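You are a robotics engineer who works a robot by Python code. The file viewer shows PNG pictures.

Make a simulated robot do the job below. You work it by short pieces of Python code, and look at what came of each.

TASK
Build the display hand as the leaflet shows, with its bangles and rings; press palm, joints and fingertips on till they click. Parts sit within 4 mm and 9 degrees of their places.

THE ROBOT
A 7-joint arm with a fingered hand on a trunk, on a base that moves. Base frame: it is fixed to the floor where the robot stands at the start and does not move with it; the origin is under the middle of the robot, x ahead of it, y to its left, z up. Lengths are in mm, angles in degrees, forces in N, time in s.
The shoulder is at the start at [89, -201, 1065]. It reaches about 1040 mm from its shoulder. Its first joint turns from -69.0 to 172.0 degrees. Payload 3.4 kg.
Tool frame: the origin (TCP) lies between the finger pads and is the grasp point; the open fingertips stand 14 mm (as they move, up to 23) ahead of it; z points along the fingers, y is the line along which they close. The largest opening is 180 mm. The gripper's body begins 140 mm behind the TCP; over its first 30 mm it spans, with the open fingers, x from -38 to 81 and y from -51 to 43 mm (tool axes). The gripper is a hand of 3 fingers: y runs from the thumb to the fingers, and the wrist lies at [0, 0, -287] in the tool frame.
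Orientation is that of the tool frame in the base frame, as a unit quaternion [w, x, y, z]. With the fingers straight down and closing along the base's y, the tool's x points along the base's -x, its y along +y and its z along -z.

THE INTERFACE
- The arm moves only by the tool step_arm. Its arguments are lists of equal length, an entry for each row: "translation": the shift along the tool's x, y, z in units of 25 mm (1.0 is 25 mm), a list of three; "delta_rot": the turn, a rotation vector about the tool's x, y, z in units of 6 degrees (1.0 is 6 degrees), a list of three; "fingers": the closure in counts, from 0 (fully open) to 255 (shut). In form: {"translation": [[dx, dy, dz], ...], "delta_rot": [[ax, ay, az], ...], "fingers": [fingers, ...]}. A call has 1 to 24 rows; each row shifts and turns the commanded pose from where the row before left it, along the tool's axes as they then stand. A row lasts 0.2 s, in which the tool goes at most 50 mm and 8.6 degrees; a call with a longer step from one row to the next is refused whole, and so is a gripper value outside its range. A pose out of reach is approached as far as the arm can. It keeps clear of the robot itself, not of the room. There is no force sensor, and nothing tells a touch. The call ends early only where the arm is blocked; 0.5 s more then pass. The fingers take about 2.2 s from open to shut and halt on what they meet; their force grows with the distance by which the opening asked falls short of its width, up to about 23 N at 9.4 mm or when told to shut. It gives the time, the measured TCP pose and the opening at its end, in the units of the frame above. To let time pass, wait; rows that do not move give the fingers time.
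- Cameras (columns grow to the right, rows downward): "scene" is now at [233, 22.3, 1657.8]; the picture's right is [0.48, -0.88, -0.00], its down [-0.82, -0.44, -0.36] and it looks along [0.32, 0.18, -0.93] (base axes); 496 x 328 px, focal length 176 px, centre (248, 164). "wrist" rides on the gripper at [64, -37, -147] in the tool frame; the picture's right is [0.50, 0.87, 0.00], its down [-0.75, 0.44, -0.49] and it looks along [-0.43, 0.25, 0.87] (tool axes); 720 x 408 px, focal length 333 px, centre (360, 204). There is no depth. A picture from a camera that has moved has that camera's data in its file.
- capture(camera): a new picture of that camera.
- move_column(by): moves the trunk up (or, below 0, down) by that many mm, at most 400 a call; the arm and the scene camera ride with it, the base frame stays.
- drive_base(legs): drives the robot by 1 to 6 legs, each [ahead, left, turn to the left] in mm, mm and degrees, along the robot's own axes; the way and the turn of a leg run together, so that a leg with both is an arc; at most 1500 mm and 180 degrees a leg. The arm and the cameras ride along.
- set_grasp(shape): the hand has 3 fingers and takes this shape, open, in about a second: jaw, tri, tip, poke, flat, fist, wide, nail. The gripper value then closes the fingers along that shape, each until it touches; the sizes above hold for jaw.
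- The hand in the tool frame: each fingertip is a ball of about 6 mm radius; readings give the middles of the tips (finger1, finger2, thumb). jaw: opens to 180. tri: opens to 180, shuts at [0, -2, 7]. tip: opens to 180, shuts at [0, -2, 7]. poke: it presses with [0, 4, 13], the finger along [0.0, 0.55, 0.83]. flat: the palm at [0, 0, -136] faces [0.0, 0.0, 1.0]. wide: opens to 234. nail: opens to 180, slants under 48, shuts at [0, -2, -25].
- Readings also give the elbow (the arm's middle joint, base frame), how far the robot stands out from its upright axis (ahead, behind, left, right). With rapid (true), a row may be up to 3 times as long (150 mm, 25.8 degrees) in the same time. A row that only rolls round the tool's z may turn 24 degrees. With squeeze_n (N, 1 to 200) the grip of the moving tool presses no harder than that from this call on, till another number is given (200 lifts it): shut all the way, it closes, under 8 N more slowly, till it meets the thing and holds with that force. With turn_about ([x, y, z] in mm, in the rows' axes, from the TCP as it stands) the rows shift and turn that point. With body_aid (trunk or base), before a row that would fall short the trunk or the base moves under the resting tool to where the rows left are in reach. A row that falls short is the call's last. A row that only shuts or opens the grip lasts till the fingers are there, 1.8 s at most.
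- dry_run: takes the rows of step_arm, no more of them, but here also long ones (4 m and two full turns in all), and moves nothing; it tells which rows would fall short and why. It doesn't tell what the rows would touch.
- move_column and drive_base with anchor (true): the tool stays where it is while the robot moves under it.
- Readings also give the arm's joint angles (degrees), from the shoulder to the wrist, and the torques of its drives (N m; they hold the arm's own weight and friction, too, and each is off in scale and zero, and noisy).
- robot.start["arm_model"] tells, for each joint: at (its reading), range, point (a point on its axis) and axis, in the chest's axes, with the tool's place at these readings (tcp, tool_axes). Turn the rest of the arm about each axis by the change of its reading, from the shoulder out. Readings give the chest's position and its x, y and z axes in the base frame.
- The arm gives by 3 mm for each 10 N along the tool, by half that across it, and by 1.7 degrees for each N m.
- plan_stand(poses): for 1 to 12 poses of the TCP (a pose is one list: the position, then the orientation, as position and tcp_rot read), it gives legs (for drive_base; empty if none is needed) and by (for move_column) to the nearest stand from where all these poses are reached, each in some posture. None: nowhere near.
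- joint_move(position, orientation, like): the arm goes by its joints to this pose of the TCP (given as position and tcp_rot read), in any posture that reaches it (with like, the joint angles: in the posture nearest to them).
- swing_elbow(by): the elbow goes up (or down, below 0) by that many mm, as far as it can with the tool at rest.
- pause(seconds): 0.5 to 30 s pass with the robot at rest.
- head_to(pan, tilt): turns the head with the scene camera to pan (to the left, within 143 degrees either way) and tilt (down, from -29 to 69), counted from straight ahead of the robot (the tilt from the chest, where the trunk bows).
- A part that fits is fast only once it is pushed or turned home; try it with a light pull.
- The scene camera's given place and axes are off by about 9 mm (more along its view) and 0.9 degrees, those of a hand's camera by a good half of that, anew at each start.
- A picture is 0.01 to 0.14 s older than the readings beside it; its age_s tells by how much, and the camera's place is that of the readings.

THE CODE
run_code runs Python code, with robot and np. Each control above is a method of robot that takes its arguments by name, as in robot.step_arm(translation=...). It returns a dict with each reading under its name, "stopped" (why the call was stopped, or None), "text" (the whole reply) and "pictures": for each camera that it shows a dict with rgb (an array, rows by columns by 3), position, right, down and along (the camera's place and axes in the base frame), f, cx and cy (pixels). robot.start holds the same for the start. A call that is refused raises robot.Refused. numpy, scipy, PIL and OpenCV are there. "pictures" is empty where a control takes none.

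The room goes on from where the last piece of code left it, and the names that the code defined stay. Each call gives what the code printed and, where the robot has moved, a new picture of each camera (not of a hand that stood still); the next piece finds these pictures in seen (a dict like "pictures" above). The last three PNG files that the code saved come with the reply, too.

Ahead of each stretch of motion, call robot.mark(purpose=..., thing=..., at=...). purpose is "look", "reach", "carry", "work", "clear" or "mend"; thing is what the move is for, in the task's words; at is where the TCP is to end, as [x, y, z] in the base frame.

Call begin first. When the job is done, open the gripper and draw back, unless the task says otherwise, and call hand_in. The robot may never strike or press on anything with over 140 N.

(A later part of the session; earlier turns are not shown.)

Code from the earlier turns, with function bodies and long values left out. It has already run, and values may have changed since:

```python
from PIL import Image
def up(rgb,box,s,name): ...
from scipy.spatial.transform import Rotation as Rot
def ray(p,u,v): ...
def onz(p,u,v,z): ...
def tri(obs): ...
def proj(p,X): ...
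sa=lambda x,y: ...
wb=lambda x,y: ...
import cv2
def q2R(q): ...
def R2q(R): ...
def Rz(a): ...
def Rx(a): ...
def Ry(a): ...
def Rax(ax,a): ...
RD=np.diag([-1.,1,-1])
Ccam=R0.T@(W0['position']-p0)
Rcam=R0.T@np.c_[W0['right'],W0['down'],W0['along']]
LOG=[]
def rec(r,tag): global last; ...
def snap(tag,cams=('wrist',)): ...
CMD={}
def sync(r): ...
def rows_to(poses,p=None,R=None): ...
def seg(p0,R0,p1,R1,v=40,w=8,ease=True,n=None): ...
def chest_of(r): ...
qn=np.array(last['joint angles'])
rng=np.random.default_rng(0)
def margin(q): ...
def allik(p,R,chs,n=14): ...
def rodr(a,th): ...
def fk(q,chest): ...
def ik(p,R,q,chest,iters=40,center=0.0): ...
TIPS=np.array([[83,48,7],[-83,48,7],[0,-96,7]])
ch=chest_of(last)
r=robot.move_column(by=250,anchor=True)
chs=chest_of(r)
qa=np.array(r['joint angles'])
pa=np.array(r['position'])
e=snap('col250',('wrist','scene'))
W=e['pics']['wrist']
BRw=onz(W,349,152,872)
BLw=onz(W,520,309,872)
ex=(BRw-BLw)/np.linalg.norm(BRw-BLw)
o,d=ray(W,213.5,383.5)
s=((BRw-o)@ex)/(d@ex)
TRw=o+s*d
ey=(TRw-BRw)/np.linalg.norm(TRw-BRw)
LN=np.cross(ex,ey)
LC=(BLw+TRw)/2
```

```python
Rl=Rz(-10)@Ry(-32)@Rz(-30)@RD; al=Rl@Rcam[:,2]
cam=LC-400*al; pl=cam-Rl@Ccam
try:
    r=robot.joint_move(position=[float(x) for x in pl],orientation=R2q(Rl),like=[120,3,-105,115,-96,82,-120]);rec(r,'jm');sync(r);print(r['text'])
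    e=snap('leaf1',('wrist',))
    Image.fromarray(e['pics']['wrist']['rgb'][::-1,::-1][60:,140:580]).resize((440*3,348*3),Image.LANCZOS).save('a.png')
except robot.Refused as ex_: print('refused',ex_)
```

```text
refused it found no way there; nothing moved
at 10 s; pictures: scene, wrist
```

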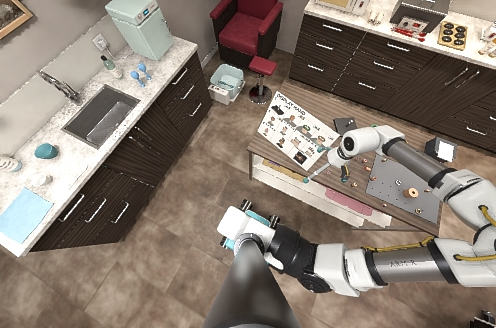

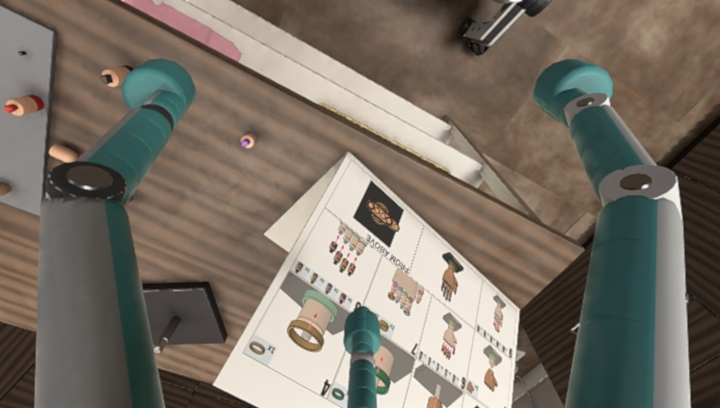

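```python
import time
def segdist(P_,a,b):
    d=b-a;s=np.clip(((P_-a)@d)/(d@d),0,1);return np.linalg.norm(P_-(a+s[:,None]*d),axis=1)
t0=time.time();res=[]
while time.time()-t0<20:
    az=rng.uniform(-20,35);pit=rng.uniform(10,35);roll=rng.uniform(-50,30);dist=rng.uniform(340,480)
    Rl=Rz(az)@Ry(-pit)@Rz(-30)@RD; al=Rl@Rcam[:,2];Rl=Rax(al,-roll)@Rl
    pl=LC-dist*al-Rl@Ccam
    q,er=ik(pl,Rl,np.array([113,15,-105,110,-100,79,-110])+rng.normal(0,1,7)*[25,10,20,0,20,0,0],chs,iters=0 or 12,center=0.02)
    if er>2 or margin(q)<6: continue
    path=[fk(qa+(q-qa)*s,chs) for s in np.linspace(0,1,13)]
    PP=np.array([P_[0] for P_ in path])
    cl=min(((P_[0]+TIPS@P_[1].T-LC)@LN).min() for P_ in path)
    res.append((segdist(PP,pa,pl).max(),cl,PP[:,2].min()-min(pa[2],pl[2]),az,pit,roll,dist,pl,q,Rl))
res.sort(key=lambda x:x[0])
print(len(res))
for x in res[:14]: print(np.round(x[:7]),np.round(x[7]),np.round(x[8]))
```

```text
882
[148. 123.   0.   8.  32.  15. 463.] [ 280.  758. 1133.] [ 141.    8. -113.  133.  -89.   66. -140.]
[149. 125.   1.   7.  31.  23. 473.] [ 274.  762. 1143.] [ 138.    6. -108.  130.  -86.   74. -146.]
[149. 105.   0.  -9.  33. -46. 458.] [ 284.  842. 1127.] [ 142.    0. -110.  137. -112.   60.  -49.]
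[150. 116.  -0.   2.  34.  29. 465.] [ 273.  783. 1128.] [ 130.   -2. -104.  125.  -89.   87. -142.]
[150. 102.   0.   1.  35.  24. 425.] [ 306.  789. 1106.] [ 139.   -6. -116.  122.  -88.   70. -139.]
[154. 124.   0.   8.  31.   2. 467.] [ 279.  761. 1140.] [ 132.   19. -105.  135.  -93.   72. -133.]
[154. 109.   2. -10.  31. -37. 475.] [ 274.  850. 1144.] [ 123.    8.  -96.  132. -105.   80.  -73.]
[155. 105.   0.   2.  32.  18. 428.] [ 309.  785. 1119.] [ 138.    2. -115.  123.  -87.   69. -141.]
[156. 108.   2. -10.  31.  -8. 480.] [ 269.  848. 1145.] [ 135.    0. -104.  121.  -85.   73. -106.]
[156. 109.  -7. -10.  30. -47. 476.] [ 275.  849. 1148.] [ 118.   10.  -92.  136. -111.   84.  -63.]
[156. 110.   0.  -3.  31. -37. 458.] [ 285.  816. 1136.] [ 128.   17. -103.  138. -107.   68.  -80.]
[156. 117.   0.   2.  30. -26. 464.] [ 281.  789. 1143.] [ 131.   23. -106.  138. -100.   64. -103.]
[157. 105.   0.  -9.  34.   2. 475.] [ 266.  838. 1132.] [ 121.   -1.  -96.  120.  -92.   91. -113.]
[157. 111.   2.  -7.  28. -32. 469.] [ 284.  833. 1154.] [128.  14. -99. 131. -98.  71. -88.]
at 10 s; pictures: none, as the robot has not moved
```

```python
for i in (8,10,6,7,0):
    x=res[i]
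    try:
        r=robot.joint_move(position=[float(v) for v in x[7]],orientation=R2q(x[9]),like=[float(v) for v in x[8]]);rec(r,'jm');sync(r);print(i,r['text'])
        e=snap('leaf1',('wrist',));break
    except robot.Refused as ex_: print(i,'refused',ex_)
```

```text
8 refused it found no way there; nothing moved
10 refused it found no way there; nothing moved
6 refused it found no way there; nothing moved
7 refused it found no way there; nothing moved
0 refused it found no way there; nothing moved
at 10 s; pictures: scene, wrist
```

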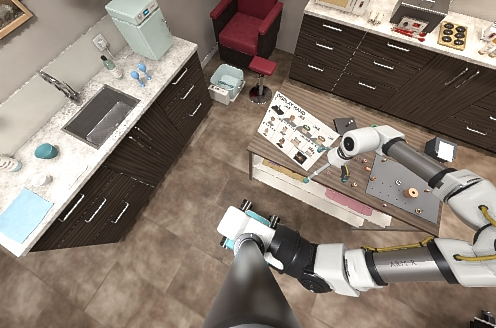

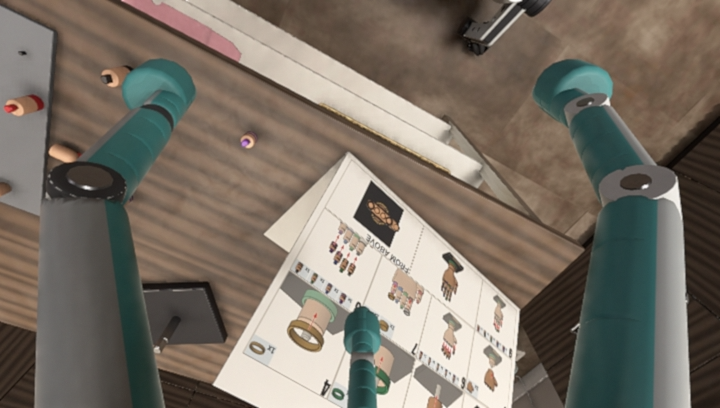

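```python
t0=time.time();res2=[]
while time.time()-t0<15:
    az=rng.uniform(-10,20);pit=rng.uniform(25,35);roll=rng.uniform(-50,20)
    Rl=Rz(az)@Ry(-pit)@Rz(-30)@RD; al=Rl@Rcam[:,2];Rl=Rax(al,-roll)@Rl
    pl=np.array([rng.uniform(290,360),rng.uniform(520,680),rng.uniform(1110,1170)])
    q,er=ik(pl,Rl,np.array([113,40,-100,110,-100,79,-110])+rng.normal(0,1,7)*[25,10,20,0,20,0,0],chs,iters=12,center=0.1)
    if er>2 or margin(q)<10: continue
    path=[fk(qa+(q-qa)*s,chs) for s in np.linspace(0,1,13)]
    PP=np.array([P_[0] for P_ in path])
    cl=min(((P_[0]+TIPS@P_[1].T-LC)@LN).min() for P_ in path)
    res2.append((segdist(PP,pa,pl).max(),cl,PP[:,2].min()-min(pa[2],pl[2]),az,pit,roll,0,pl,q,Rl))
res2.sort(key=lambda x:x[0])
print(len(res2))
for x in res2[:14]: print(np.round(x[:7]),np.round(x[7]),np.round(x[8]))
T,D=rows_to(seg(CMD['p'],CMD['R'],res2[0][7],res2[0][9]))
print(robot.dry_run(translation=T,delta_rot=D,fingers=[0]*len(T))['text'])
```

```text
54
[168. 137.   1.  -5.  26.  19.   0.] [ 291.  657. 1156.] [ 125.   30. -102.  133.  -88.   91. -150.]
[171. 136.   1.   1.  26.  10.   0.] [ 305.  673. 1165.] [ 118.   35.  -93.  132.  -91.   92. -153.]
[172. 125. -21.  -9.  33.  18.   0.] [ 320.  662. 1143.] [ 124.   25. -105.  132.  -95.   91. -142.]
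[174. 123. -11. -10.  27.   9.   0.] [ 324.  675. 1147.] [ 122.   30. -102.  128.  -91.   89. -141.]
[176. 128. -25.  -8.  30.  20.   0.] [ 321.  644. 1145.] [ 123.   30. -103.  132.  -95.   93. -149.]
[177. 116. -12.   5.  31.  10.   0.] [ 337.  668. 1144.] [ 126.   36. -106.  134.  -97.   80. -155.]
[178. 133. -13.  -6.  29.  12.   0.] [ 320.  650. 1165.] [ 116.   36.  -93.  132.  -93.   97. -149.]
[178. 118. -32.  -9.  31.  19.   0.] [ 336.  668. 1141.] [ 119.   26. -102.  128.  -96.   95. -146.]
[178. 134. -16.  -9.  31.  18.   0.] [ 323.  628. 1161.] [ 124.   34. -102.  133.  -94.   94. -150.]
[178. 123.   2.   1.  26.   3.   0.] [ 333.  666. 1168.] [ 129.   39. -107.  130.  -88.   78. -155.]
[178. 113. -16.  -3.  31.   7.   0.] [ 337.  665. 1122.] [ 121.   34. -105.  134. -100.   84. -143.]
[179. 120.  -9.   8.  29.   1.   0.] [ 330.  677. 1156.] [ 113.   43.  -91.  134.  -97.   86. -157.]
[180. 107.  -6.  -5.  25.  -4.   0.] [ 343.  678. 1132.] [ 121.   38. -105.  129.  -94.   79. -141.]
[180. 118.   2.  10.  28.  -3.   0.] [ 337.  674. 1167.] [ 128.   45. -106.  132.  -91.   72. -160.]
would fall short: row 3, 4, 5 (row 3: joint 2, 7 at its end (1 is at the shoulder); short by 6.0 mm and 3.0 degrees; another posture of the arm reaches the last pose; with body_aid the robot looks for a place from which the rows are in reach)
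fingertips at the last pose, as now bent (base frame): [[242.0, 727.0, 1110.0], [379.0, 677.0, 1190.0], [258.0, 568.0, 1155.0]]
at 10 s; pictures: scene, wrist
```

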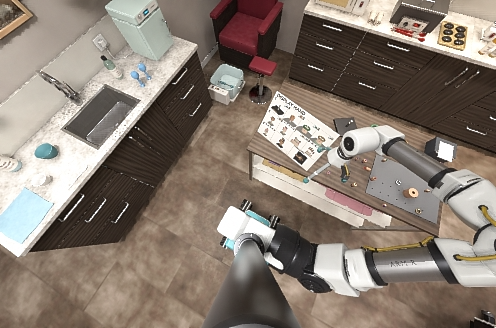

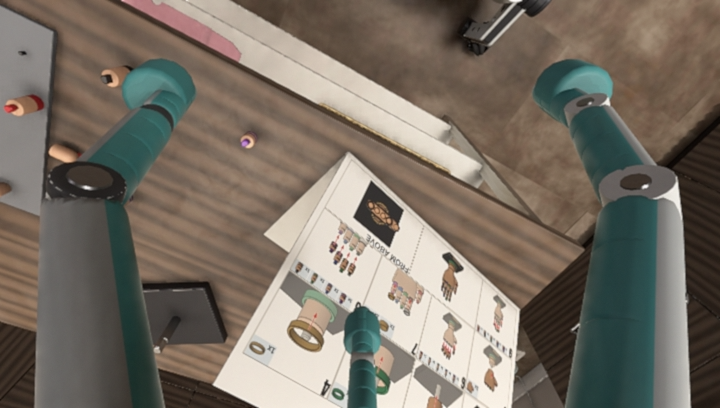

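```python
done=False
for lst,i,lk in [(res2,0,1),(res2,1,1),(res2,3,1),(res2,5,1),(res2,9,1),(res,8,0),(res,6,0),(res,7,0),(res2,3,0)]:
    x=lst[i]
    kw={'like':[float(v) for v in x[8]]} if lk else {}
    try:
        r=robot.joint_move(position=[float(v) for v in x[7]],orientation=R2q(x[9]),**kw);rec(r,'jm');sync(r);print(i,lk,r['text'])
        e=snap('leaf1',('wrist',));done=True;break
    except robot.Refused as ex_: print(i,lk,'refused',ex_)
```

```text
0 1 refused it found no way there; nothing moved
1 1 refused it found no way there; nothing moved
3 1 refused it found no way there; nothing moved
5 1 refused it found no way there; nothing moved
9 1 refused it found no way there; nothing moved
8 0 refused it found no way there; nothing moved
6 0 refused it found no way there; nothing moved
7 0 refused it found no way there; nothing moved
3 0 refused it found no way there; nothing moved
at 10 s; pictures: scene, wrist
```

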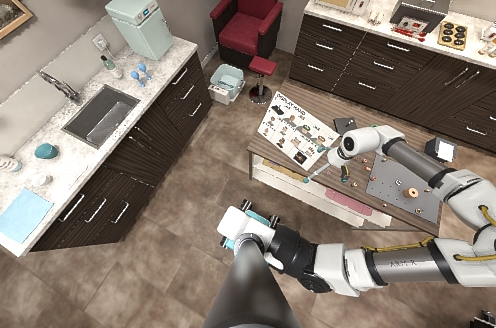

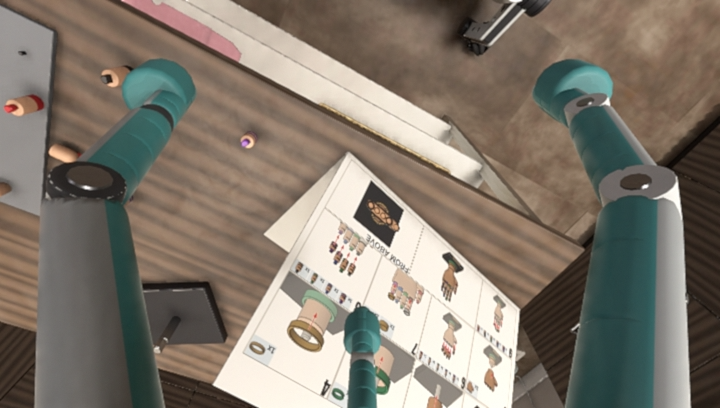

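```python
r=robot.swing_elbow(by=-150);rec(r,'swing');print(r['text'])
qa=np.array(r['joint angles']);chs=chest_of(r);pa=np.array(r['position'])
for x in res[:14]:
    q=x[8];pl=x[7]
    path=[fk(qa+(q-qa)*s,chs) for s in np.linspace(0,1,13)]
    PP=np.array([P_[0] for P_ in path])
    cl=min(((P_[0]+TIPS@P_[1].T-LC)@LN).min() for P_ in path)
    print(round(segdist(PP,pa,pl).max()),round(cl),round(PP[:,2].min()-min(pa[2],pl[2])))
```

```text
t: 11.8
position: [336.3, 589.2, 1142.7]
tcp_rot: [0.0, 0.003, 1.0, 0.001]
finger_gap: 179.9
shape: jaw
fingertips: [[82.7, 48.8, 6.3], [-83.0, 48.5, 6.5], [0.0, -96.2, 6.9]]
joint angles: [-58.3, 130.3, 68.7, 113.3, -70.7, 85.5, 149.3]
joint torques: [16.71, 6.5, 10.06, -3.56, 0.97, 0.12, 0.11]
elbow: [180.3, 269.0, 1450.1]
trunk travel left (down, up): [-425.0, 117.0]
robot x, y, heading: [-80.2, 749.5, 0.1]
stands out: [522.0, 268.0, 264.0, 560.0]
chest position: [-73.9, 742.4, 1317.7]
chest axes: [[0.9999, -0.0024, -0.0113], [0.0025, 1.0, 0.0044], [0.0113, -0.0044, 0.9999]]
head pan, tilt: [28.4, 68.8]
167 103 1
171 105 1
177 83 1
182 95 0
175 82 1
173 104 1
186 83 -12
176 86 1
177 92 1
190 82 -23
179 87 1
172 99 1
191 85 -12
179 90 1
at 12 s; pictures: scene, wrist
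```

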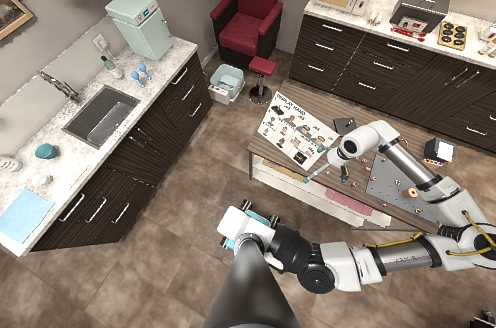

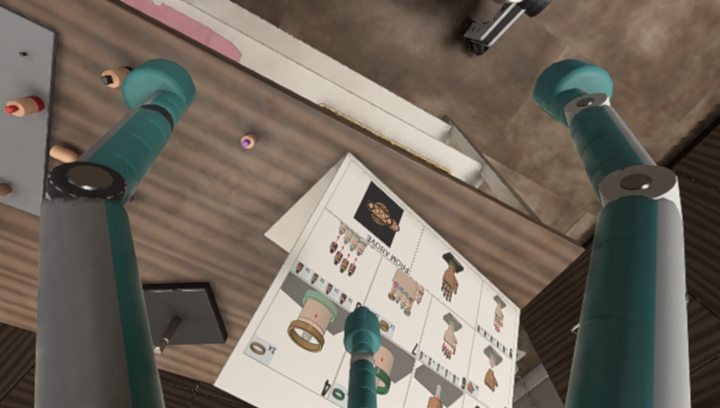

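```python
done=False
for lst,i,lk in [(res,8,1),(res,10,1),(res,7,1),(res,0,1),(res,1,1),(res,5,1),(res2,0,1),(res2,1,1),(res2,3,1),(res2,9,1)]:
    x=lst[i]
    kw={'like':[float(v) for v in x[8]]} if lk else {}
    try:
        r=robot.joint_move(position=[float(v) for v in x[7]],orientation=R2q(x[9]),**kw);rec(r,'jm');sync(r);print(i,lk,r['text'])
        e=snap('leaf1',('wrist',));done=True;break
    except robot.Refused as ex_: print(i,lk,'refused',ex_)
```

```text
8 1 t: 19.3
position: [262.2, 829.4, 1155.6]
tcp_rot: [0.089, 0.378, 0.882, 0.268]
finger_gap: 179.9
shape: jaw
fingertips: [[82.7, 48.8, 6.3], [-83.0, 48.5, 6.5], [0.0, -96.2, 6.9]]
joint angles: [-41.1, 148.4, 81.1, 129.9, -75.3, 56.7, -122.5]
joint torques: [13.2, 2.14, 6.82, -6.42, 0.5, -0.32, 0.15]
elbow: [196.8, 370.9, 1472.4]
trunk travel left (down, up): [-425.0, 117.0]
robot x, y, heading: [-80.2, 749.5, 0.1]
stands out: [441.0, 267.0, 264.0, 450.0]
chest position: [-63.1, 743.4, 1229.8]
chest axes: [[0.9989, -0.0023, -0.0475], [0.0024, 1.0, 0.0031], [0.0475, -0.0032, 0.9989]]
head pan, tilt: [28.4, 68.8]
at 19 s; pictures: scene, wrist
```

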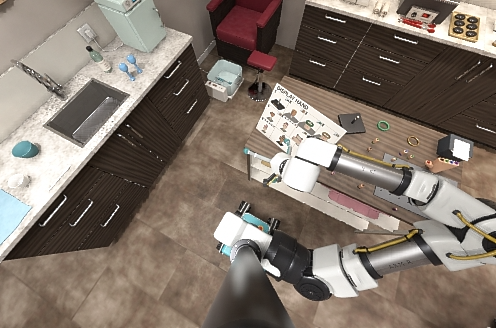

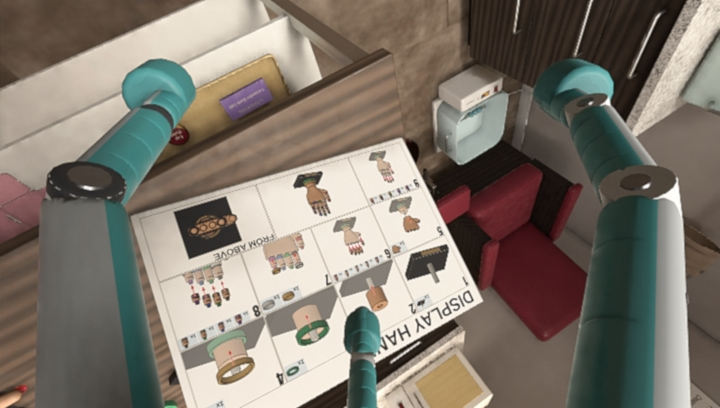

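```python
W=e['pics']['wrist']
def avgpic(n=4,cam='wrist'):
    ps=[robot.capture(camera=cam)['pictures'][cam] for i in range(n)]
    p=dict(ps[-1]);p['rgb']=np.clip(np.mean([q['rgb'].astype(float) for q in ps],0)+.5,0,255).astype(np.uint8);return p
W=avgpic()
im=Image.fromarray(W['rgb']).crop((120,120,500,408)).resize((380*5,288*5),Image.LANCZOS).rotate(180-15,Image.BICUBIC)
im.save('a.png')
```

```text
at 19 s; pictures: a.png
```

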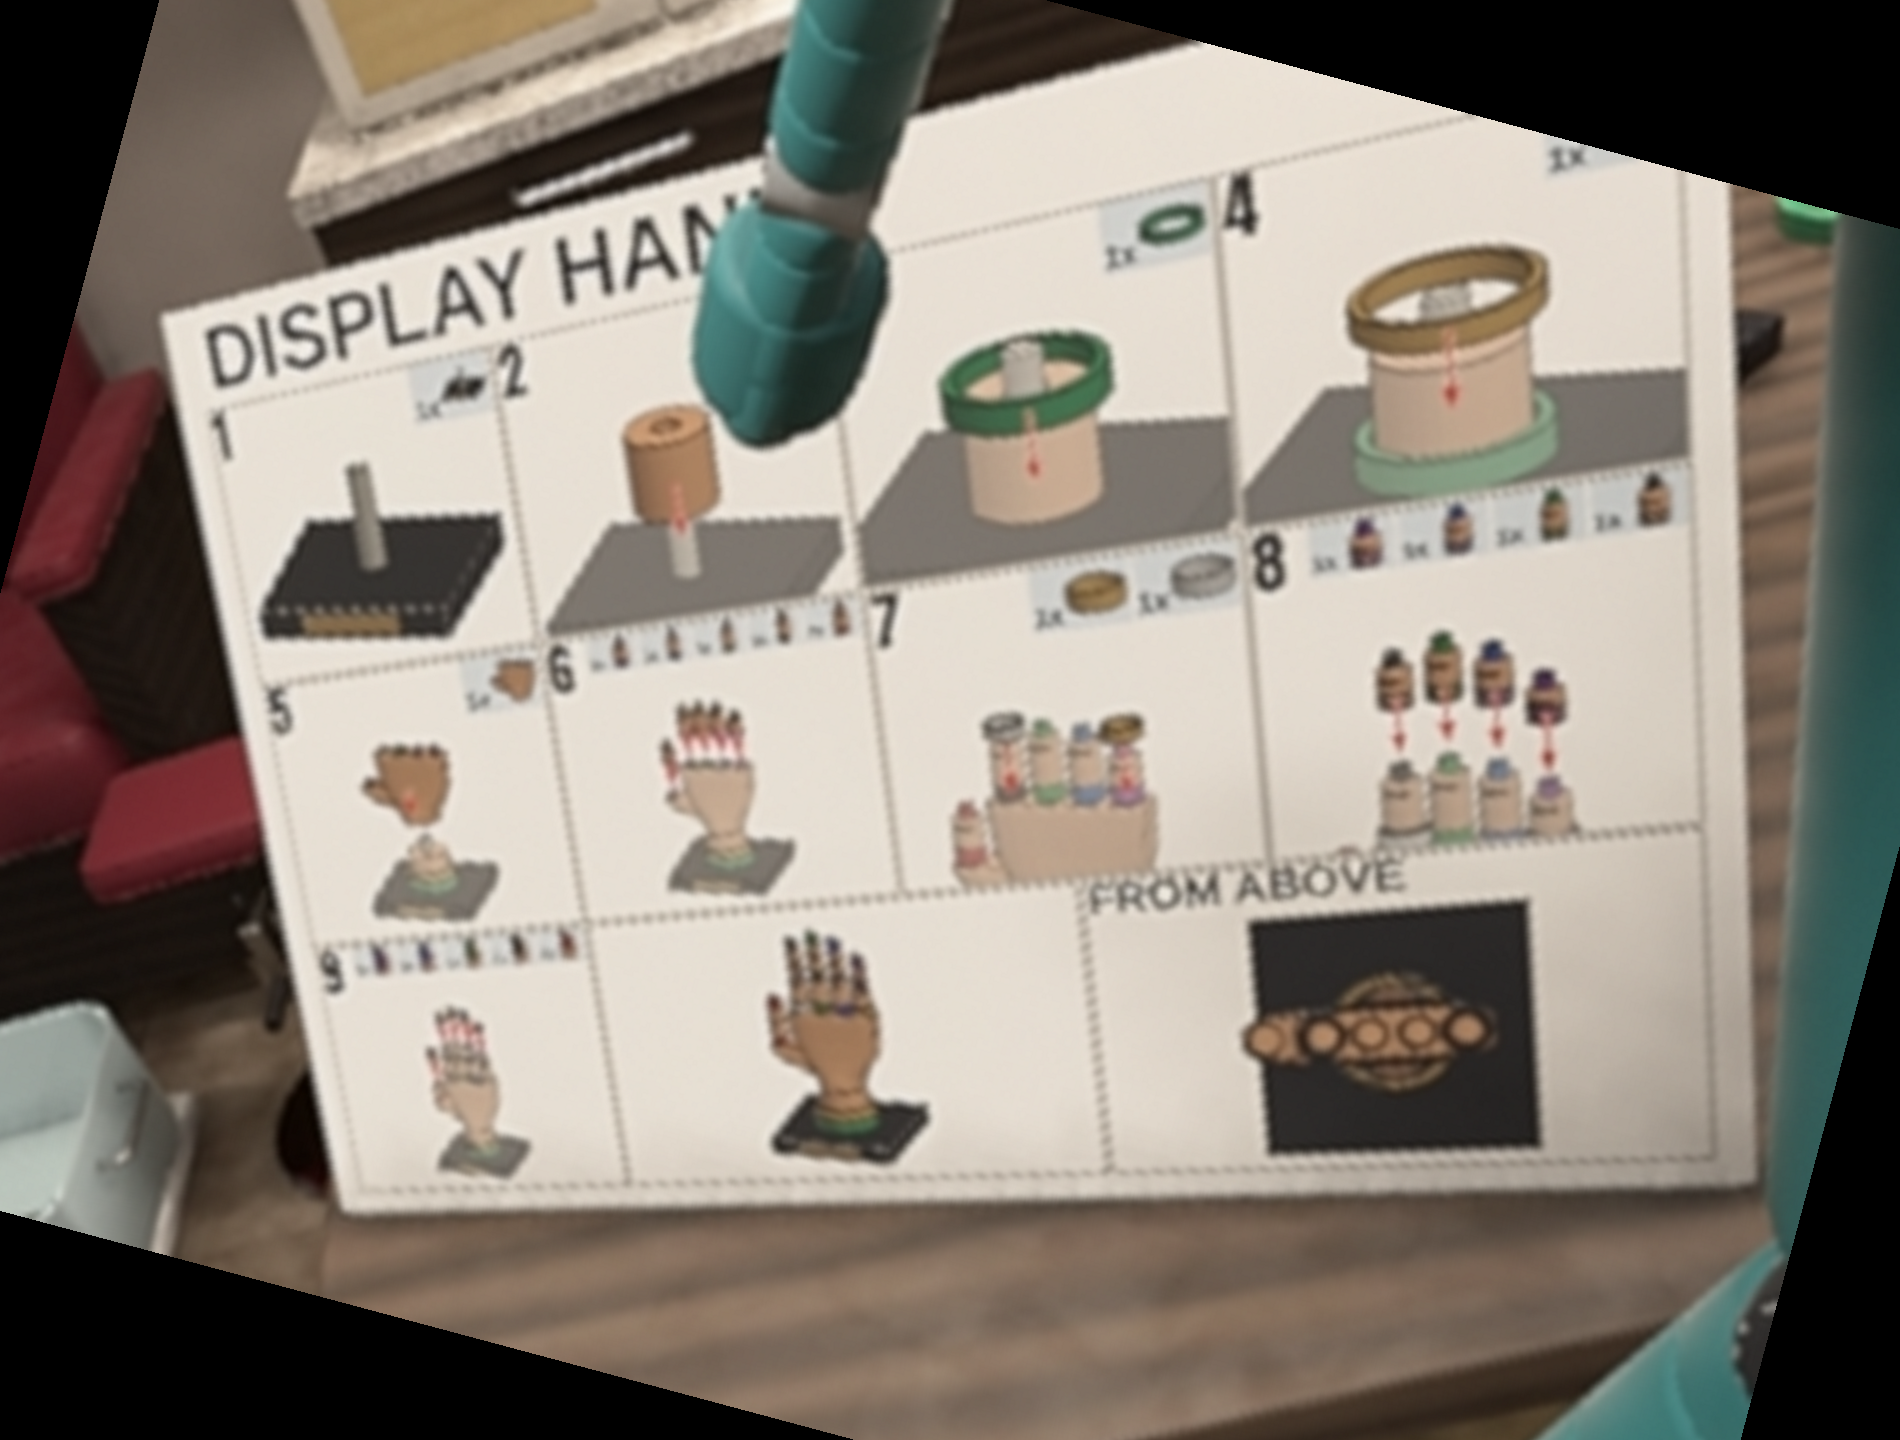

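```python
Wa=LOG[[l['tag'] for l in LOG].index('col250')]['pics']['wrist']
BR_,e1=tri([(W,131,216),(Wa,349,152)]);BL_,e2=tri([(W,402,138),(Wa,520,309)]);print(BR_,e1,BL_,e2)
ex=(BR_-BL_)/np.linalg.norm(BR_-BL_)
o,d=ray(W,483,301); s=((BL_-o)@ex)/(d@ex);TL_=o+s*d;print(TL_,np.linalg.norm(TL_-BL_),np.linalg.norm(BR_-BL_))
ey=(TL_-BL_)/np.linalg.norm(TL_-BL_);LN=np.cross(ex,ey);LC=(TL_+BR_)/2;print(np.round(LN,2).tolist(),LC)
aim=BL_+ex*165+ey*110
for dist in (250,):
  for az,pit in [(-10,31),(0,31),(10,31)]:
    Rl=Rz(az)@Ry(-pit)@Rz(-30)@RD; al=Rl@Rcam[:,2];Rl=Rax(al,8)@Rl
    pl=aim-dist*al-Rl@Ccam+Rl@Rcam[:,1]*25
    T,D=rows_to(seg(CMD['p'],CMD['R'],pl,Rl))
    print(az,pl,(pl+TIPS@Rl.T-LC)@LN,(pl+TIPS@Rl.T)[:,2],robot.dry_run(translation=T,delta_rot=D,fingers=[0]*len(T))['text'][:200])
```

```text
[417.2 619.1 869.5] [1.3, 1.3] [ 520.4 1017.4  875.1] [1.8, 1.8]
[ 659.4  977.8 1131.6] 294.36752237226875 411.46347896772147
[-0.85, 0.21, 0.49] [ 538.3  798.4 1000.5]
-10 [ 466.2  849.8 1026.6] [107.6  30.7  97.5] [1006.4 1069.3  986.2] every row is in reach
fingertips at the last pose, as now bent (base frame): [[490.0, 871.0, 1001.0], [559.0, 783.0, 1123.0], [429.0, 721.0, 1040.0]]
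0 [ 465.9  838.5 1026.6] [117.9  28.9  82.9] [1006.4 1069.3  986.2] every row is in reach
fingertips at the last pose, as now bent (base frame): [[472.0, 858.0, 1004.0], [563.0, 785.0, 1122.0], [438.0, 702.0, 1050.0]]
10 [ 467.7  827.2 1026.6] [125.2  27.7  66. ] [1006.4 1069.3  986.2] every row is in reach
fingertips at the last pose, as now bent (base frame): [[457.0, 842.0, 1009.0], [566.0, 788.0, 1121.0], [451.0, 685.0, 1061.0]]
at 19 s; pictures: scene, wrist
```

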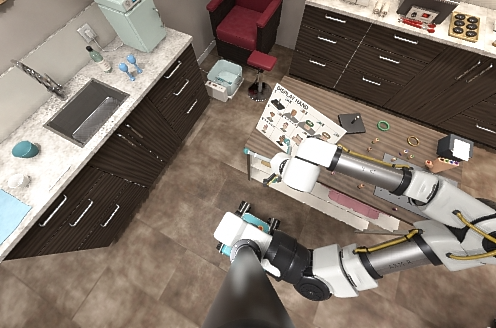

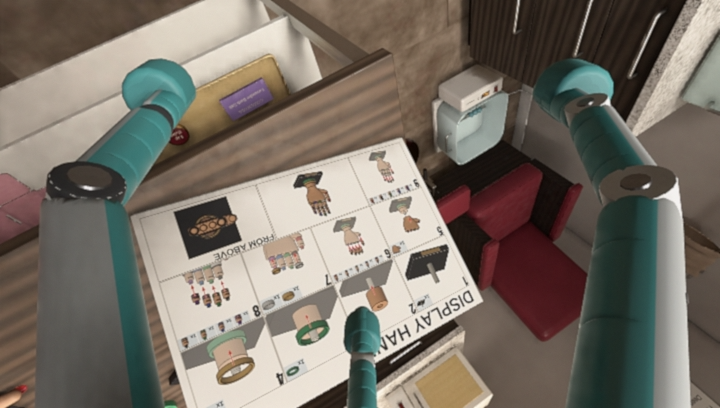

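```python
x=res[8]
print('angle off',np.degrees(np.linalg.norm(Rot.from_matrix(x[9].T@CMD['R']).as_rotvec())))
d=robot.dry_run(translation=[[0,0,0]],delta_rot=[[0,0,0]],fingers=[0]);print(d['text']);print(d.keys())
tp=np.array(last['fingertips'])
print('measured',CMD['p']+tp@CMD['R'].T);print('target',x[7]+tp@x[9].T)
print(robot.dry_run(translation=[[0,0,4]],delta_rot=[[0,0,0]],fingers=[0])['text'])
print(CMD['p']+CMD['R']@[0,0,100]+tp@CMD['R'].T)
print(robot.dry_run(translation=[[0,0,4]],delta_rot=[[5,0,0]],fingers=[0])['text'])
print(CMD['p']+CMD['R']@[0,0,100]+tp@(CMD['R']@Rx(30)).T)
Rl=x[9];pl=np.array([466.2,849.8,1026.6])
T,D=rows_to(seg(CMD['p'],CMD['R'],pl,Rl));print(np.round(T,2).tolist(),np.round(D,2).tolist())
print(pl+tp@Rl.T)
```

```text
angle off 27.521737998659408
every row is in reach
fingertips at the last pose, as now bent (base frame): [[254.0, 941.0, 1125.0], [350.0, 821.0, 1188.0], [213.0, 781.0, 1104.0]]
dict_keys(['stopped', 'text', 'every row is in reach', 'fingertips at the last pose, as now bent (base frame)', 'pictures'])
measured [[ 236.9  918.9 1180.4]
 [ 352.5  800.4 1172.5]
 [ 205.2  777.3 1097.9]]
target [[ 254.6  941.3 1125.9]
 [ 350.5  821.6 1188.6]
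 [ 212.6  781.3 1103.8]]
every row is in reach
fingertips at the last pose, as now bent (base frame): [[307.0, 939.0, 1040.0], [403.0, 819.0, 1103.0], [265.0, 779.0, 1019.0]]
[[ 272.8  959.4 1096.4]
 [ 388.5  841.  1088.5]
 [ 241.1  817.8 1013.8]]
every row is in reach
fingertips at the last pose, as now bent (base frame): [[313.0, 931.0, 1017.0], [409.0, 811.0, 1080.0], [245.0, 787.0, 1064.0]]
[[ 275.3  963.4 1071.3]
 [ 390.8  844.9 1063.6]
 [ 229.3  803.3 1060.1]]
[[-0.76, 0.39, 1.09], [-0.7, 0.41, 1.12], [-0.64, 0.42, 1.15], [-0.58, 0.44, 1.18], [-0.51, 0.46, 1.2], [-0.45, 0.49, 1.22], [-0.38, 0.51, 1.23]] [[0.24, -0.59, -0.16], [0.24, -0.59, -0.16], [0.24, -0.59, -0.16], [0.24, -0.59, -0.16], [0.24, -0.59, -0.16], [0.24, -0.59, -0.16], [0.24, -0.59, -0.16]]
[[ 452.   943.1 1007.7]
 [ 547.9  823.4 1070.3]
 [ 410.   783.   985.6]]
at 19 s; pictures: scene, wrist
```

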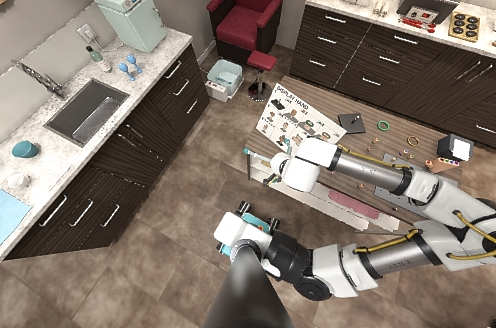

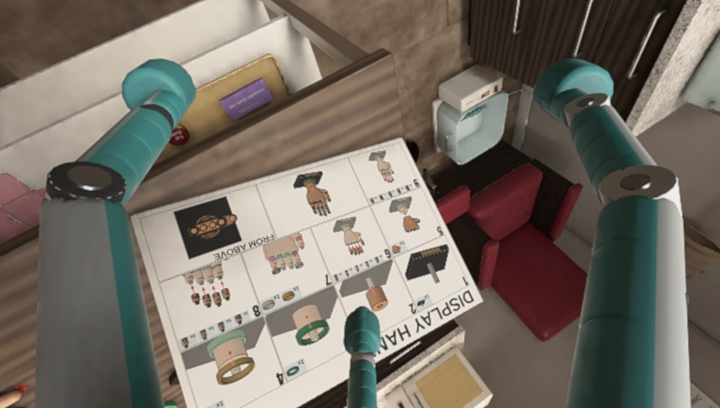

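```python
r=robot.capture(camera='wrist');print(r['text'])
chs=chest_of(r);qa=np.array(r['joint angles'])
print(fk(qa,chs)[0])
q,er=ik(x[7],x[9],qa,chs,center=0.1);print(np.round(q),er)
for q in allik(x[7],x[9],chs,25): print('  ',np.round(q),round(margin(q)),np.round(fk(q,chs)[2][3]))
```

```text
taken
Traceback (most recent call last):
  File "code24", line 3, in <module>
    chs=chest_of(r);qa=np.array(r['joint angles'])
  File "code7", line 16, in chest_of
    def chest_of(r): return np.array(r['chest position']),np.array(r['chest axes']).T
                                     ~^^^^^^^^^^^^^^^^^^
KeyError: 'chest position'
at 19 s; pictures: none, as the robot has not moved
```

```python
print(r.keys())
def toolpose(p):
    Rc=np.c_[p['right'],p['down'],p['along']];R=Rc@Rcam.T;return np.array(p['position'])-R@Ccam,R
pp,RR=toolpose(r['pictures']['wrist']);print(pp,np.round(R2q(RR),3).tolist(), np.round(R2q(x[9]),3).tolist())
chs=chest_of(last);qa=np.array(last['joint angles'])
print(fk(qa,chs)[0])
q,er=ik(x[7],x[9],qa,chs,center=0.1);print(np.round(q),er)
for q in allik(x[7],x[9],chs,25): print('  ',np.round(q),round(margin(q)),np.round(fk(q,chs)[2][3]))
```

```text
dict_keys(['stopped', 'text', 'taken', 'pictures'])
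[ 263.1  827.3 1155.7] [0.091, 0.38, 0.881, 0.269] [0.256, 0.38, 0.883, 0.097]
[ 258.2  833.2 1157.9]
[ -23.  147.   70.  123.  -74.   66. -107.] 345.1406636559981
   [ 135.    6.  -91.  117.  -80.   87. -114.] 27 [ 237.  534. 1490.]
   [136.   8. -87. 139. 102. -86.  86.] 5 [ 233.  521. 1494.]
at 19 s; pictures: none, as the robot has not moved
```

```python
dR=Rot.from_matrix(x[9]@CMD['R'].T).as_rotvec();print(np.round(dR/np.linalg.norm(dR),2).tolist(),np.degrees(np.linalg.norm(dR)),x[7]-CMD['p'])
print(np.round(fk(qa,chs)[3],2).tolist())
print(last['text'] if 'text' in last else '', LOG[-2]['tag'])
for l in LOG[-4:]: print(l['tag'],l['p'],l['q'])
for tr in ([1,0,0],[-1,0,0],[0,1,0],[0,-1,0],[0,0,1],[0,0,-1]):
    print(tr,robot.dry_run(translation=[[3*v for v in tr]],delta_rot=[[0,0,0]],fingers=[0])['text'][:170].replace('\n',' '))
```

```text
[-0.9, -0.35, -0.26] 27.52173799865941 [  6.6  18.6 -10.7]
[[-0.0, -1.0, 0.0], [-0.72, 0.0, 0.69], [0.59, -0.53, 0.62], [-0.66, 0.13, 0.74], [-0.01, 0.98, -0.19], [-0.89, -0.1, -0.44], [0.37, 0.4, -0.84]]
t: 19.3
position: [262.2, 829.4, 1155.6]
tcp_rot: [0.089, 0.378, 0.882, 0.268]
finger_gap: 179.9
shape: jaw
fingertips: [[82.7, 48.8, 6.3], [-83.0, 48.5, 6.5], [0.0, -96.2, 6.9]]
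joint angles: [-41.1, 148.4, 81.1, 129.9, -75.3, 56.7, -122.5]
joint torques: [13.2, 2.14, 6.82, -6.42, 0.5, -0.32, 0.15]
elbow: [196.8, 370.9, 1472.4]
trunk travel left (down, up): [-425.0, 117.0]
robot x, y, heading: [-80.2, 749.5, 0.1]
stands out: [441.0, 267.0, 264.0, 450.0]
chest position: [-63.1, 743.4, 1229.8]
chest axes: [[0.9989, -0.0023, -0.0475], [0.0024, 1.0, 0.0031], [0.0475, -0.0032, 0.9989]]
head pan, tilt: [28.4, 68.8] jm
col250 [ 336.5  589.6 1142.3] [-28.3, 147.2, 27.2, 115.5, -48.4, 59.5, 132.5]
swing [ 336.3  589.2 1142.7] [-58.3, 130.3, 68.7, 113.3, -70.7, 85.5, 149.3]
jm [ 262.2  829.4 1155.6] [-41.1, 148.4, 81.1, 129.9, -75.3, 56.7, -122.5]
leaf1 [ 262.2  829.4 1155.6] [-41.1, 148.4, 81.1, 129.9, -75.3, 56.7, -122.5]
[1, 0, 0] every row is in reach fingertips at the last pose, as now bent (base frame): [[211.0, 995.0, 1096.0], [307.0, 875.0, 1159.0], [169.0, 835.0, 1075.0]]
[-1, 0, 0] every row is in reach fingertips at the last pose, as now bent (base frame): [[298.0, 887.0, 1153.0], [394.0, 767.0, 1216.0], [256.0, 727.0, 1132.0]]
[0, 1, 0] every row is in reach fingertips at the last pose, as now bent (base frame): [[301.0, 993.0, 1152.0], [397.0, 873.0, 1215.0], [259.0, 833.0, 1131.0]]
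[0, -1, 0] every row is in reach fingertips at the last pose, as now bent (base frame): [[208.0, 889.0, 1098.0], [304.0, 769.0, 1161.0], [166.0, 729.0, 1076.0]]
[0, 0, 1] every row is in reach fingertips at the last pose, as now bent (base frame): [[294.0, 939.0, 1061.0], [390.0, 819.0, 1124.0], [252.0, 780.0, 1040.0]]
[0, 0, -1] every row is in reach fingertips at the last pose, as now bent (base frame): [[215.0, 943.0, 1189.0], [311.0, 823.0, 1252.0], [173.0, 783.0, 1168.0]]
at 19 s; pictures: scene, wrist
```

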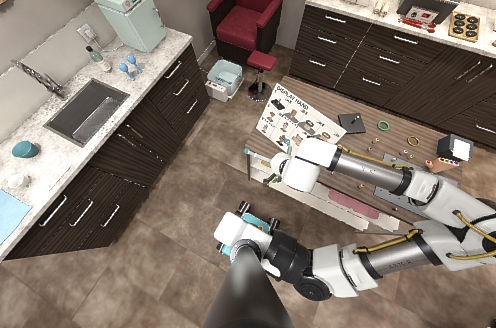

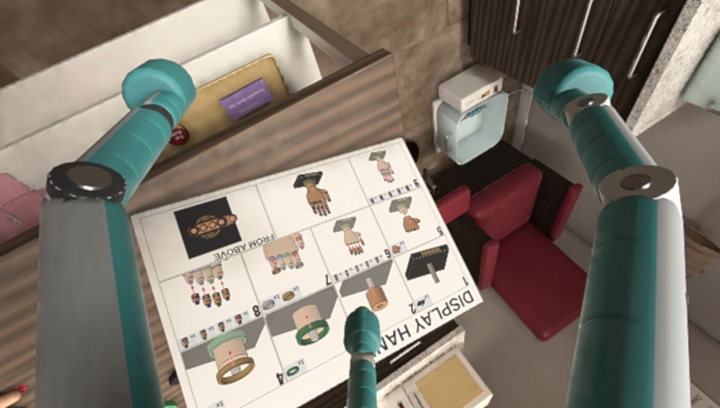

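```python
pm,Rm=CMD['p'].copy(),CMD['R'].copy()
CMD['p'],CMD['R']=x[7].copy(),x[9].copy()
GRIP=[0]
def run(poses,fingers=None,tag='mv',show=True,**kw):
    if fingers is None: fingers=[GRIP[0]]*len(poses)
    elif np.isscalar(fingers): fingers=[fingers]*len(poses)
    for i in range(0,len(poses),24):
        ps=poses[i:i+24];T,D=rows_to(ps)
        r=robot.step_arm(translation=T,delta_rot=D,fingers=[float(f) for f in fingers[i:i+24]],**kw)
        CMD['p'],CMD['R']=np.array(ps[-1][0],float),ps[-1][1].copy();GRIP[0]=fingers[i:i+24][-1]
        rec(r,tag)
        if r['stopped']: print('STOPPED',r['stopped']);break
    if show: stat(r)
    return r
def stat(r):
    ang=np.degrees(Rot.from_matrix(q2R(r['tcp_rot'])@CMD['R'].T).as_rotvec())
    print('t',r['t'],'pos',r['position'],'err',np.array(r['position'])-CMD['p'],'ang',ang,'gap',r['finger_gap'],'q',r['joint angles'],'chest',r['chest position'])
def cmdcheck():
    d=robot.dry_run(translation=[[0,0,0]],delta_rot=[[0,0,0]],fingers=[GRIP[0]])
    a=np.array(d['fingertips at the last pose, as now bent (base frame)']);return a-(CMD['p']+np.array(last['fingertips'])@CMD['R'].T)
al=Rm@Rcam[:,2]
r=run(seg(CMD['p'],CMD['R'],pm+[45,-15,-25],Rm))
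print(r['text']);print(cmdcheck())
print(robot.dry_run(translation=[[3,3,0]],delta_rot=[[0,0,0]],fingers=[0])['text'])
```

```text
t 21.9 pos [306.2, 815.1, 1129.9] err [-1.   0.7 -0.7] ang [-0.1  0.1  0. ] gap 179.9 q [-51.9, 144.5, 87.5, 126.6, -80.2, 64.1, -128.2] chest [-58.6, 742.4, 1208.3]
t: 21.9
position: [306.2, 815.1, 1129.9]
tcp_rot: [0.088, 0.378, 0.882, 0.267]
finger_gap: 179.9
shape: jaw
fingertips: [[82.7, 48.8, 6.3], [-83.0, 48.5, 6.5], [0.0, -96.2, 6.9]]
joint angles: [-51.9, 144.5, 87.5, 126.6, -80.2, 64.1, -128.2]
joint torques: [15.52, 2.73, 8.4, -5.4, 0.51, -0.42, 0.15]
elbow: [229.6, 349.5, 1395.3]
joints allow a turn about the tool's z of: [300.0, -50.0]
trunk travel left (down, up): [-425.0, 117.0]
robot x, y, heading: [-80.2, 749.5, 0.1]
stands out: [486.0, 267.0, 264.0, 470.0]
chest position: [-58.6, 742.4, 1208.3]
chest axes: [[0.9981, -0.0022, -0.0621], [0.0024, 1.0, 0.0034], [0.0621, -0.0035, 0.9981]]
head pan, tilt: [28.4, 68.8]
[[-0.9  0.1 -1.4]
 [-0.5 -0.4 -0.5]
 [-0.2 -0.3  0.1]]
would fall short: row 1 (row 1: joint 2 at its end (1 is at the shoulder); short by 87.0 mm and 0.0 degrees; another posture of the arm reaches the last pose; with body_aid the robot looks for a place from which the rows are in reach)
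fingertips at the last pose, as now bent (base frame): [[275.0, 1000.0, 1198.0], [391.0, 882.0, 1191.0], [244.0, 859.0, 1117.0]]
at 22 s; pictures: scene, wrist
```

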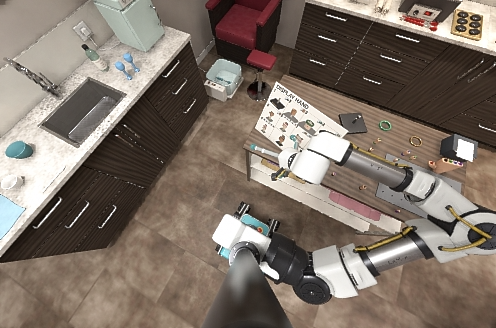

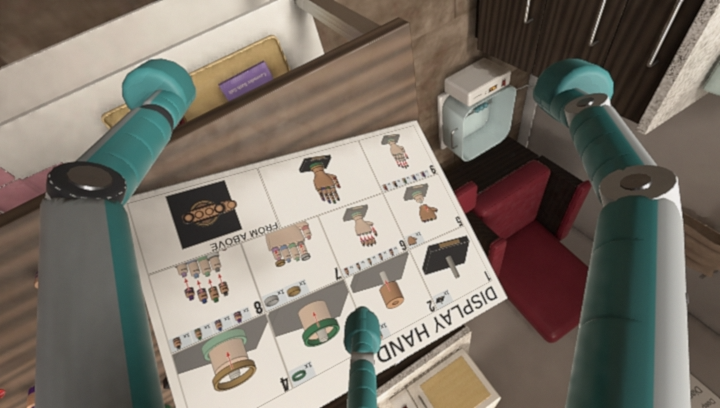

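```python
aim=BL_+ex*150+ey*105
Rl=CMD['R'];al=Rl@Rcam[:,2]
pl=aim-265*al-Rl@Ccam+Rl@Rcam[:,1]*10
print(pl,(pl+TIPS@Rl.T-LC)@LN,(pl+TIPS@Rl.T))
for f in (1,):
    T,D=rows_to(seg(CMD['p'],CMD['R'],pl,Rl))
    print(robot.dry_run(translation=T,delta_rot=D,fingers=[0]*len(T))['text'][:300])
for dy in (-40,-80,-120):
    T,D=rows_to(seg(CMD['p'],CMD['R'],pl+[0,dy,0],Rl))
    print(dy,robot.dry_run(translation=T,delta_rot=D,fingers=[0]*len(T))['text'][:130])
```

```text
[ 458.   835.7 1027.9] [141.7  14.8  97.9] [[ 432.2  925.2 1051.7]
 [ 548.2  806.7 1044.2]
 [ 401.1  783.7  970.2]]
would fall short: row 5 (row 5: joint 1, 2 at its end (1 is at the shoulder); short by 39.0 mm and 0.0 degrees; another posture of the arm reaches the last pose; with body_aid the robot looks for a place from which the rows are in reach)
fingertips at the last pose, as now bent (base frame): [[432.0
-40 every row is in reach
fingertips at the last pose, as now bent (base frame): [[432.0, 885.0, 1052.0], [548.0, 767.0, 1044.0], [401
-80 every row is in reach
fingertips at the last pose, as now bent (base frame): [[432.0, 845.0, 1052.0], [548.0, 727.0, 1044.0], [401
-120 every row is in reach
fingertips at the last pose, as now bent (base frame): [[432.0, 805.0, 1051.0], [548.0, 687.0, 1044.0], [401
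at 22 s; pictures: scene, wrist
```

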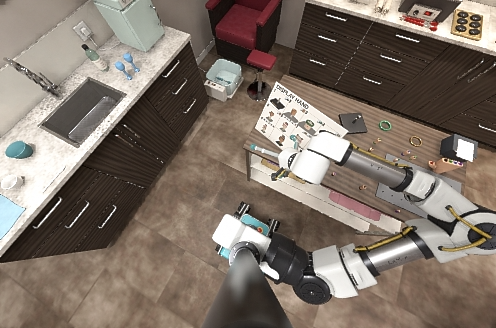

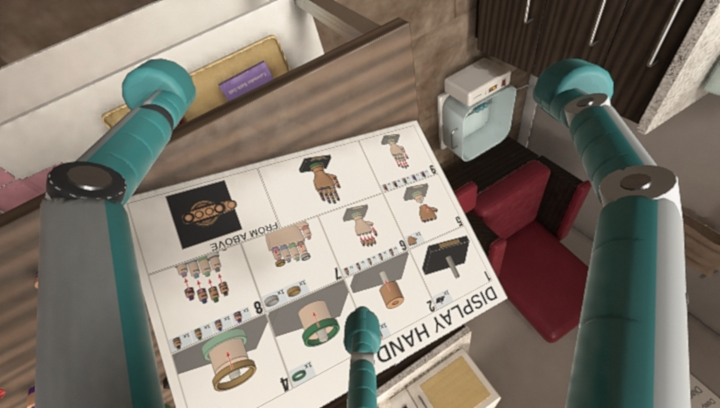

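```python
pl=np.array([430,815,1032.]);print((pl+TIPS@Rl.T-LC)@LN)
r=run(seg(CMD['p'],CMD['R'],pl,Rl,v=30))
W=avgpic();last['pictures']={'wrist':W};rec(last,'leaf2')
def rectify(W,org,ex,ey,x0,x1,y0,y1,s):
    xs,ys=np.meshgrid(np.arange(x0,x1,1/s),np.arange(y1,y0,-1/s))
    X=org+xs[...,None]*ex+ys[...,None]*ey
    uv=proj(W,X.reshape(-1,3)).reshape(xs.shape+(2,)).astype(np.float32)-0.5
    return cv2.remap(W['rgb'],uv[...,0],uv[...,1],cv2.INTER_LANCZOS4)
Image.fromarray(rectify(W,BL_,ex,ey,-10,300,-10,260,5)).save('a.png')
```

```text
[162.9  36.1 119.2]
t 23.6 pos [430.6, 815.4, 1031.1] err [ 0.6  0.4 -0.9] ang [-0.1  0.1  0. ] gap 179.9 q [-60.0, 146.9, 70.8, 113.8, -89.3, 49.7, -140.5] chest [-57.9, 743.3, 1215.6]
at 24 s; pictures: scene, wrist, a.png
```

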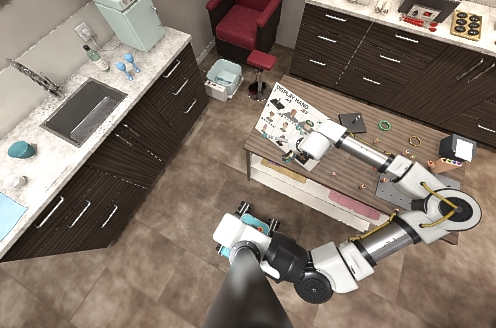

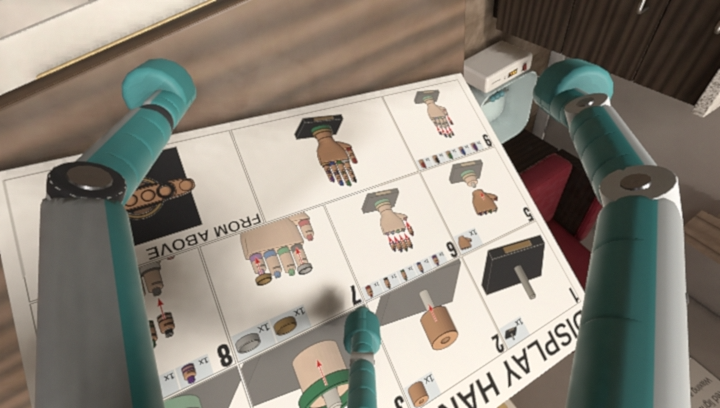

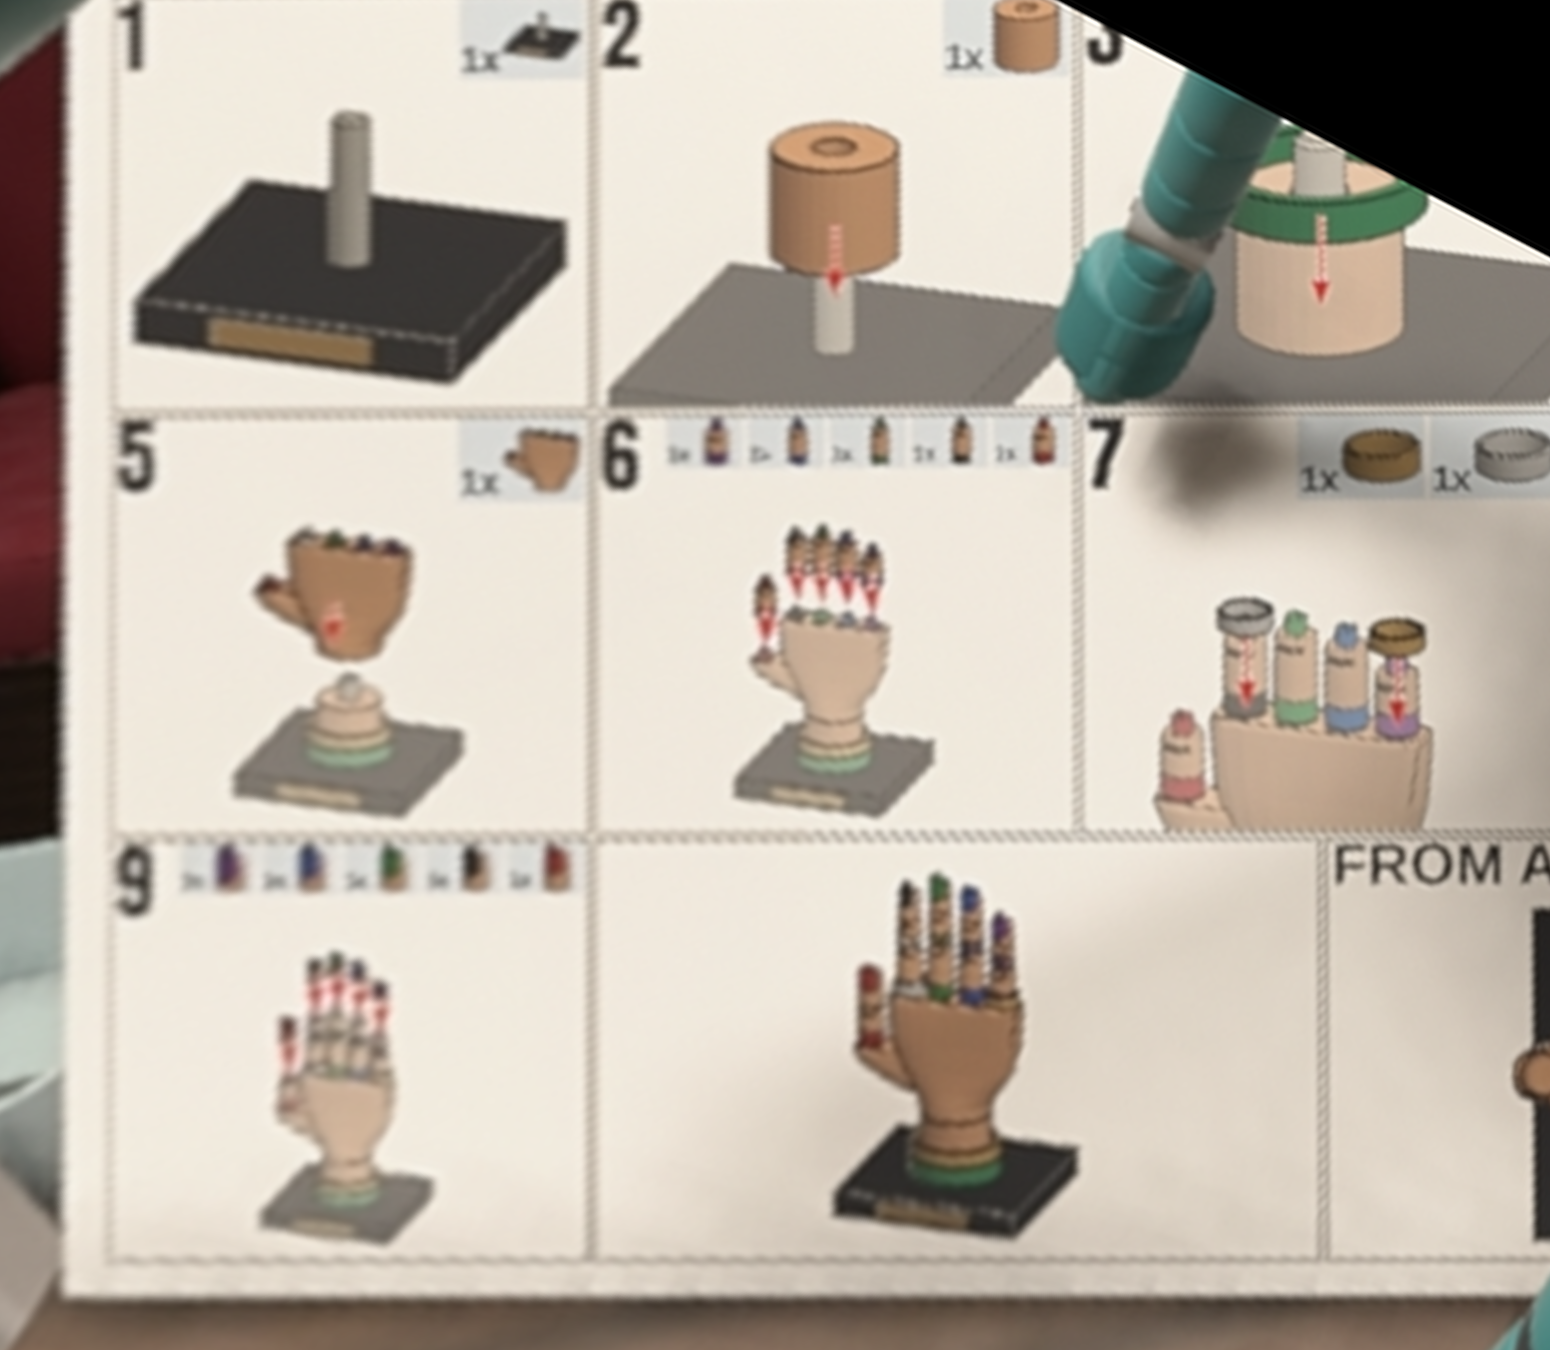

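```python
for l in LOG:
    if 'wrist' in l['pics']:
        p=l['pics']['wrist'];Rc=np.c_[p['right'],p['down'],p['along']]
        print(l['tag'],l['R'].T@(p['position']-l['p']),np.round(np.degrees(Rot.from_matrix((l['R'].T@Rc)@Rcam.T).as_rotvec()),2).tolist())
def L(tag): return [l for l in LOG if l['tag']==tag][-1]
def top(W,z,x0,x1,y0,y1,s,grid=50):
    # picture: up = +x, left = +y
    im=rectify(W,np.array([0,0,z]),np.array([0,-1,0]),np.array([1,0,0]),-y1,-y0,x0,x1,s).copy()
    if grid:
        for gx in range(int(np.ceil(x0/grid)*grid),int(x1),grid):
            cv2.line(im,(0,int((x1-gx)*s)),(12,int((x1-gx)*s)),(255,255,0),1);cv2.putText(im,str(gx),(14,int((x1-gx)*s)+4),0,0.45,(255,255,0),1)
        for gy in range(int(np.ceil(y0/grid)*grid),int(y1),grid):
            cv2.line(im,(int((y1-gy)*s),0),(int((y1-gy)*s),12),(255,255,0),1);cv2.putText(im,str(gy),(int((y1-gy)*s)-14,26),0,0.45,(255,255,0),1)
    return im
Image.fromarray(top(L('start')['pics']['wrist'],872,380,1080,-220,640,1.8)).save('a.png')
Image.fromarray(top(L('y400')['pics']['wrist'],872,380,1080,-220,640,1.8)).save('b.png')
Image.fromarray(top(L('y750')['pics']['wrist'],872,380,1080,140,1000,1.8)).save('c.png')
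```

```text
start [  66.   -36.1 -146.8] [-0.0, -0.0, 0.0]
y400 [  64.6  -37.8 -146.9] [0.01, -0.15, 0.12]
y750 [  63.5  -35.5 -147.6] [-0.03, -0.18, 0.16]
col250 [  64.7  -37.7 -145.9] [-0.09, -0.23, 0.12]
leaf1 [  64.7  -37.  -147. ] [-0.2, -0.27, 0.17]
leaf2 [  64.1  -38.4 -147.9] [-0.11, -0.09, -0.04]
at 24 s; pictures: a.png, b.png, c.png
```

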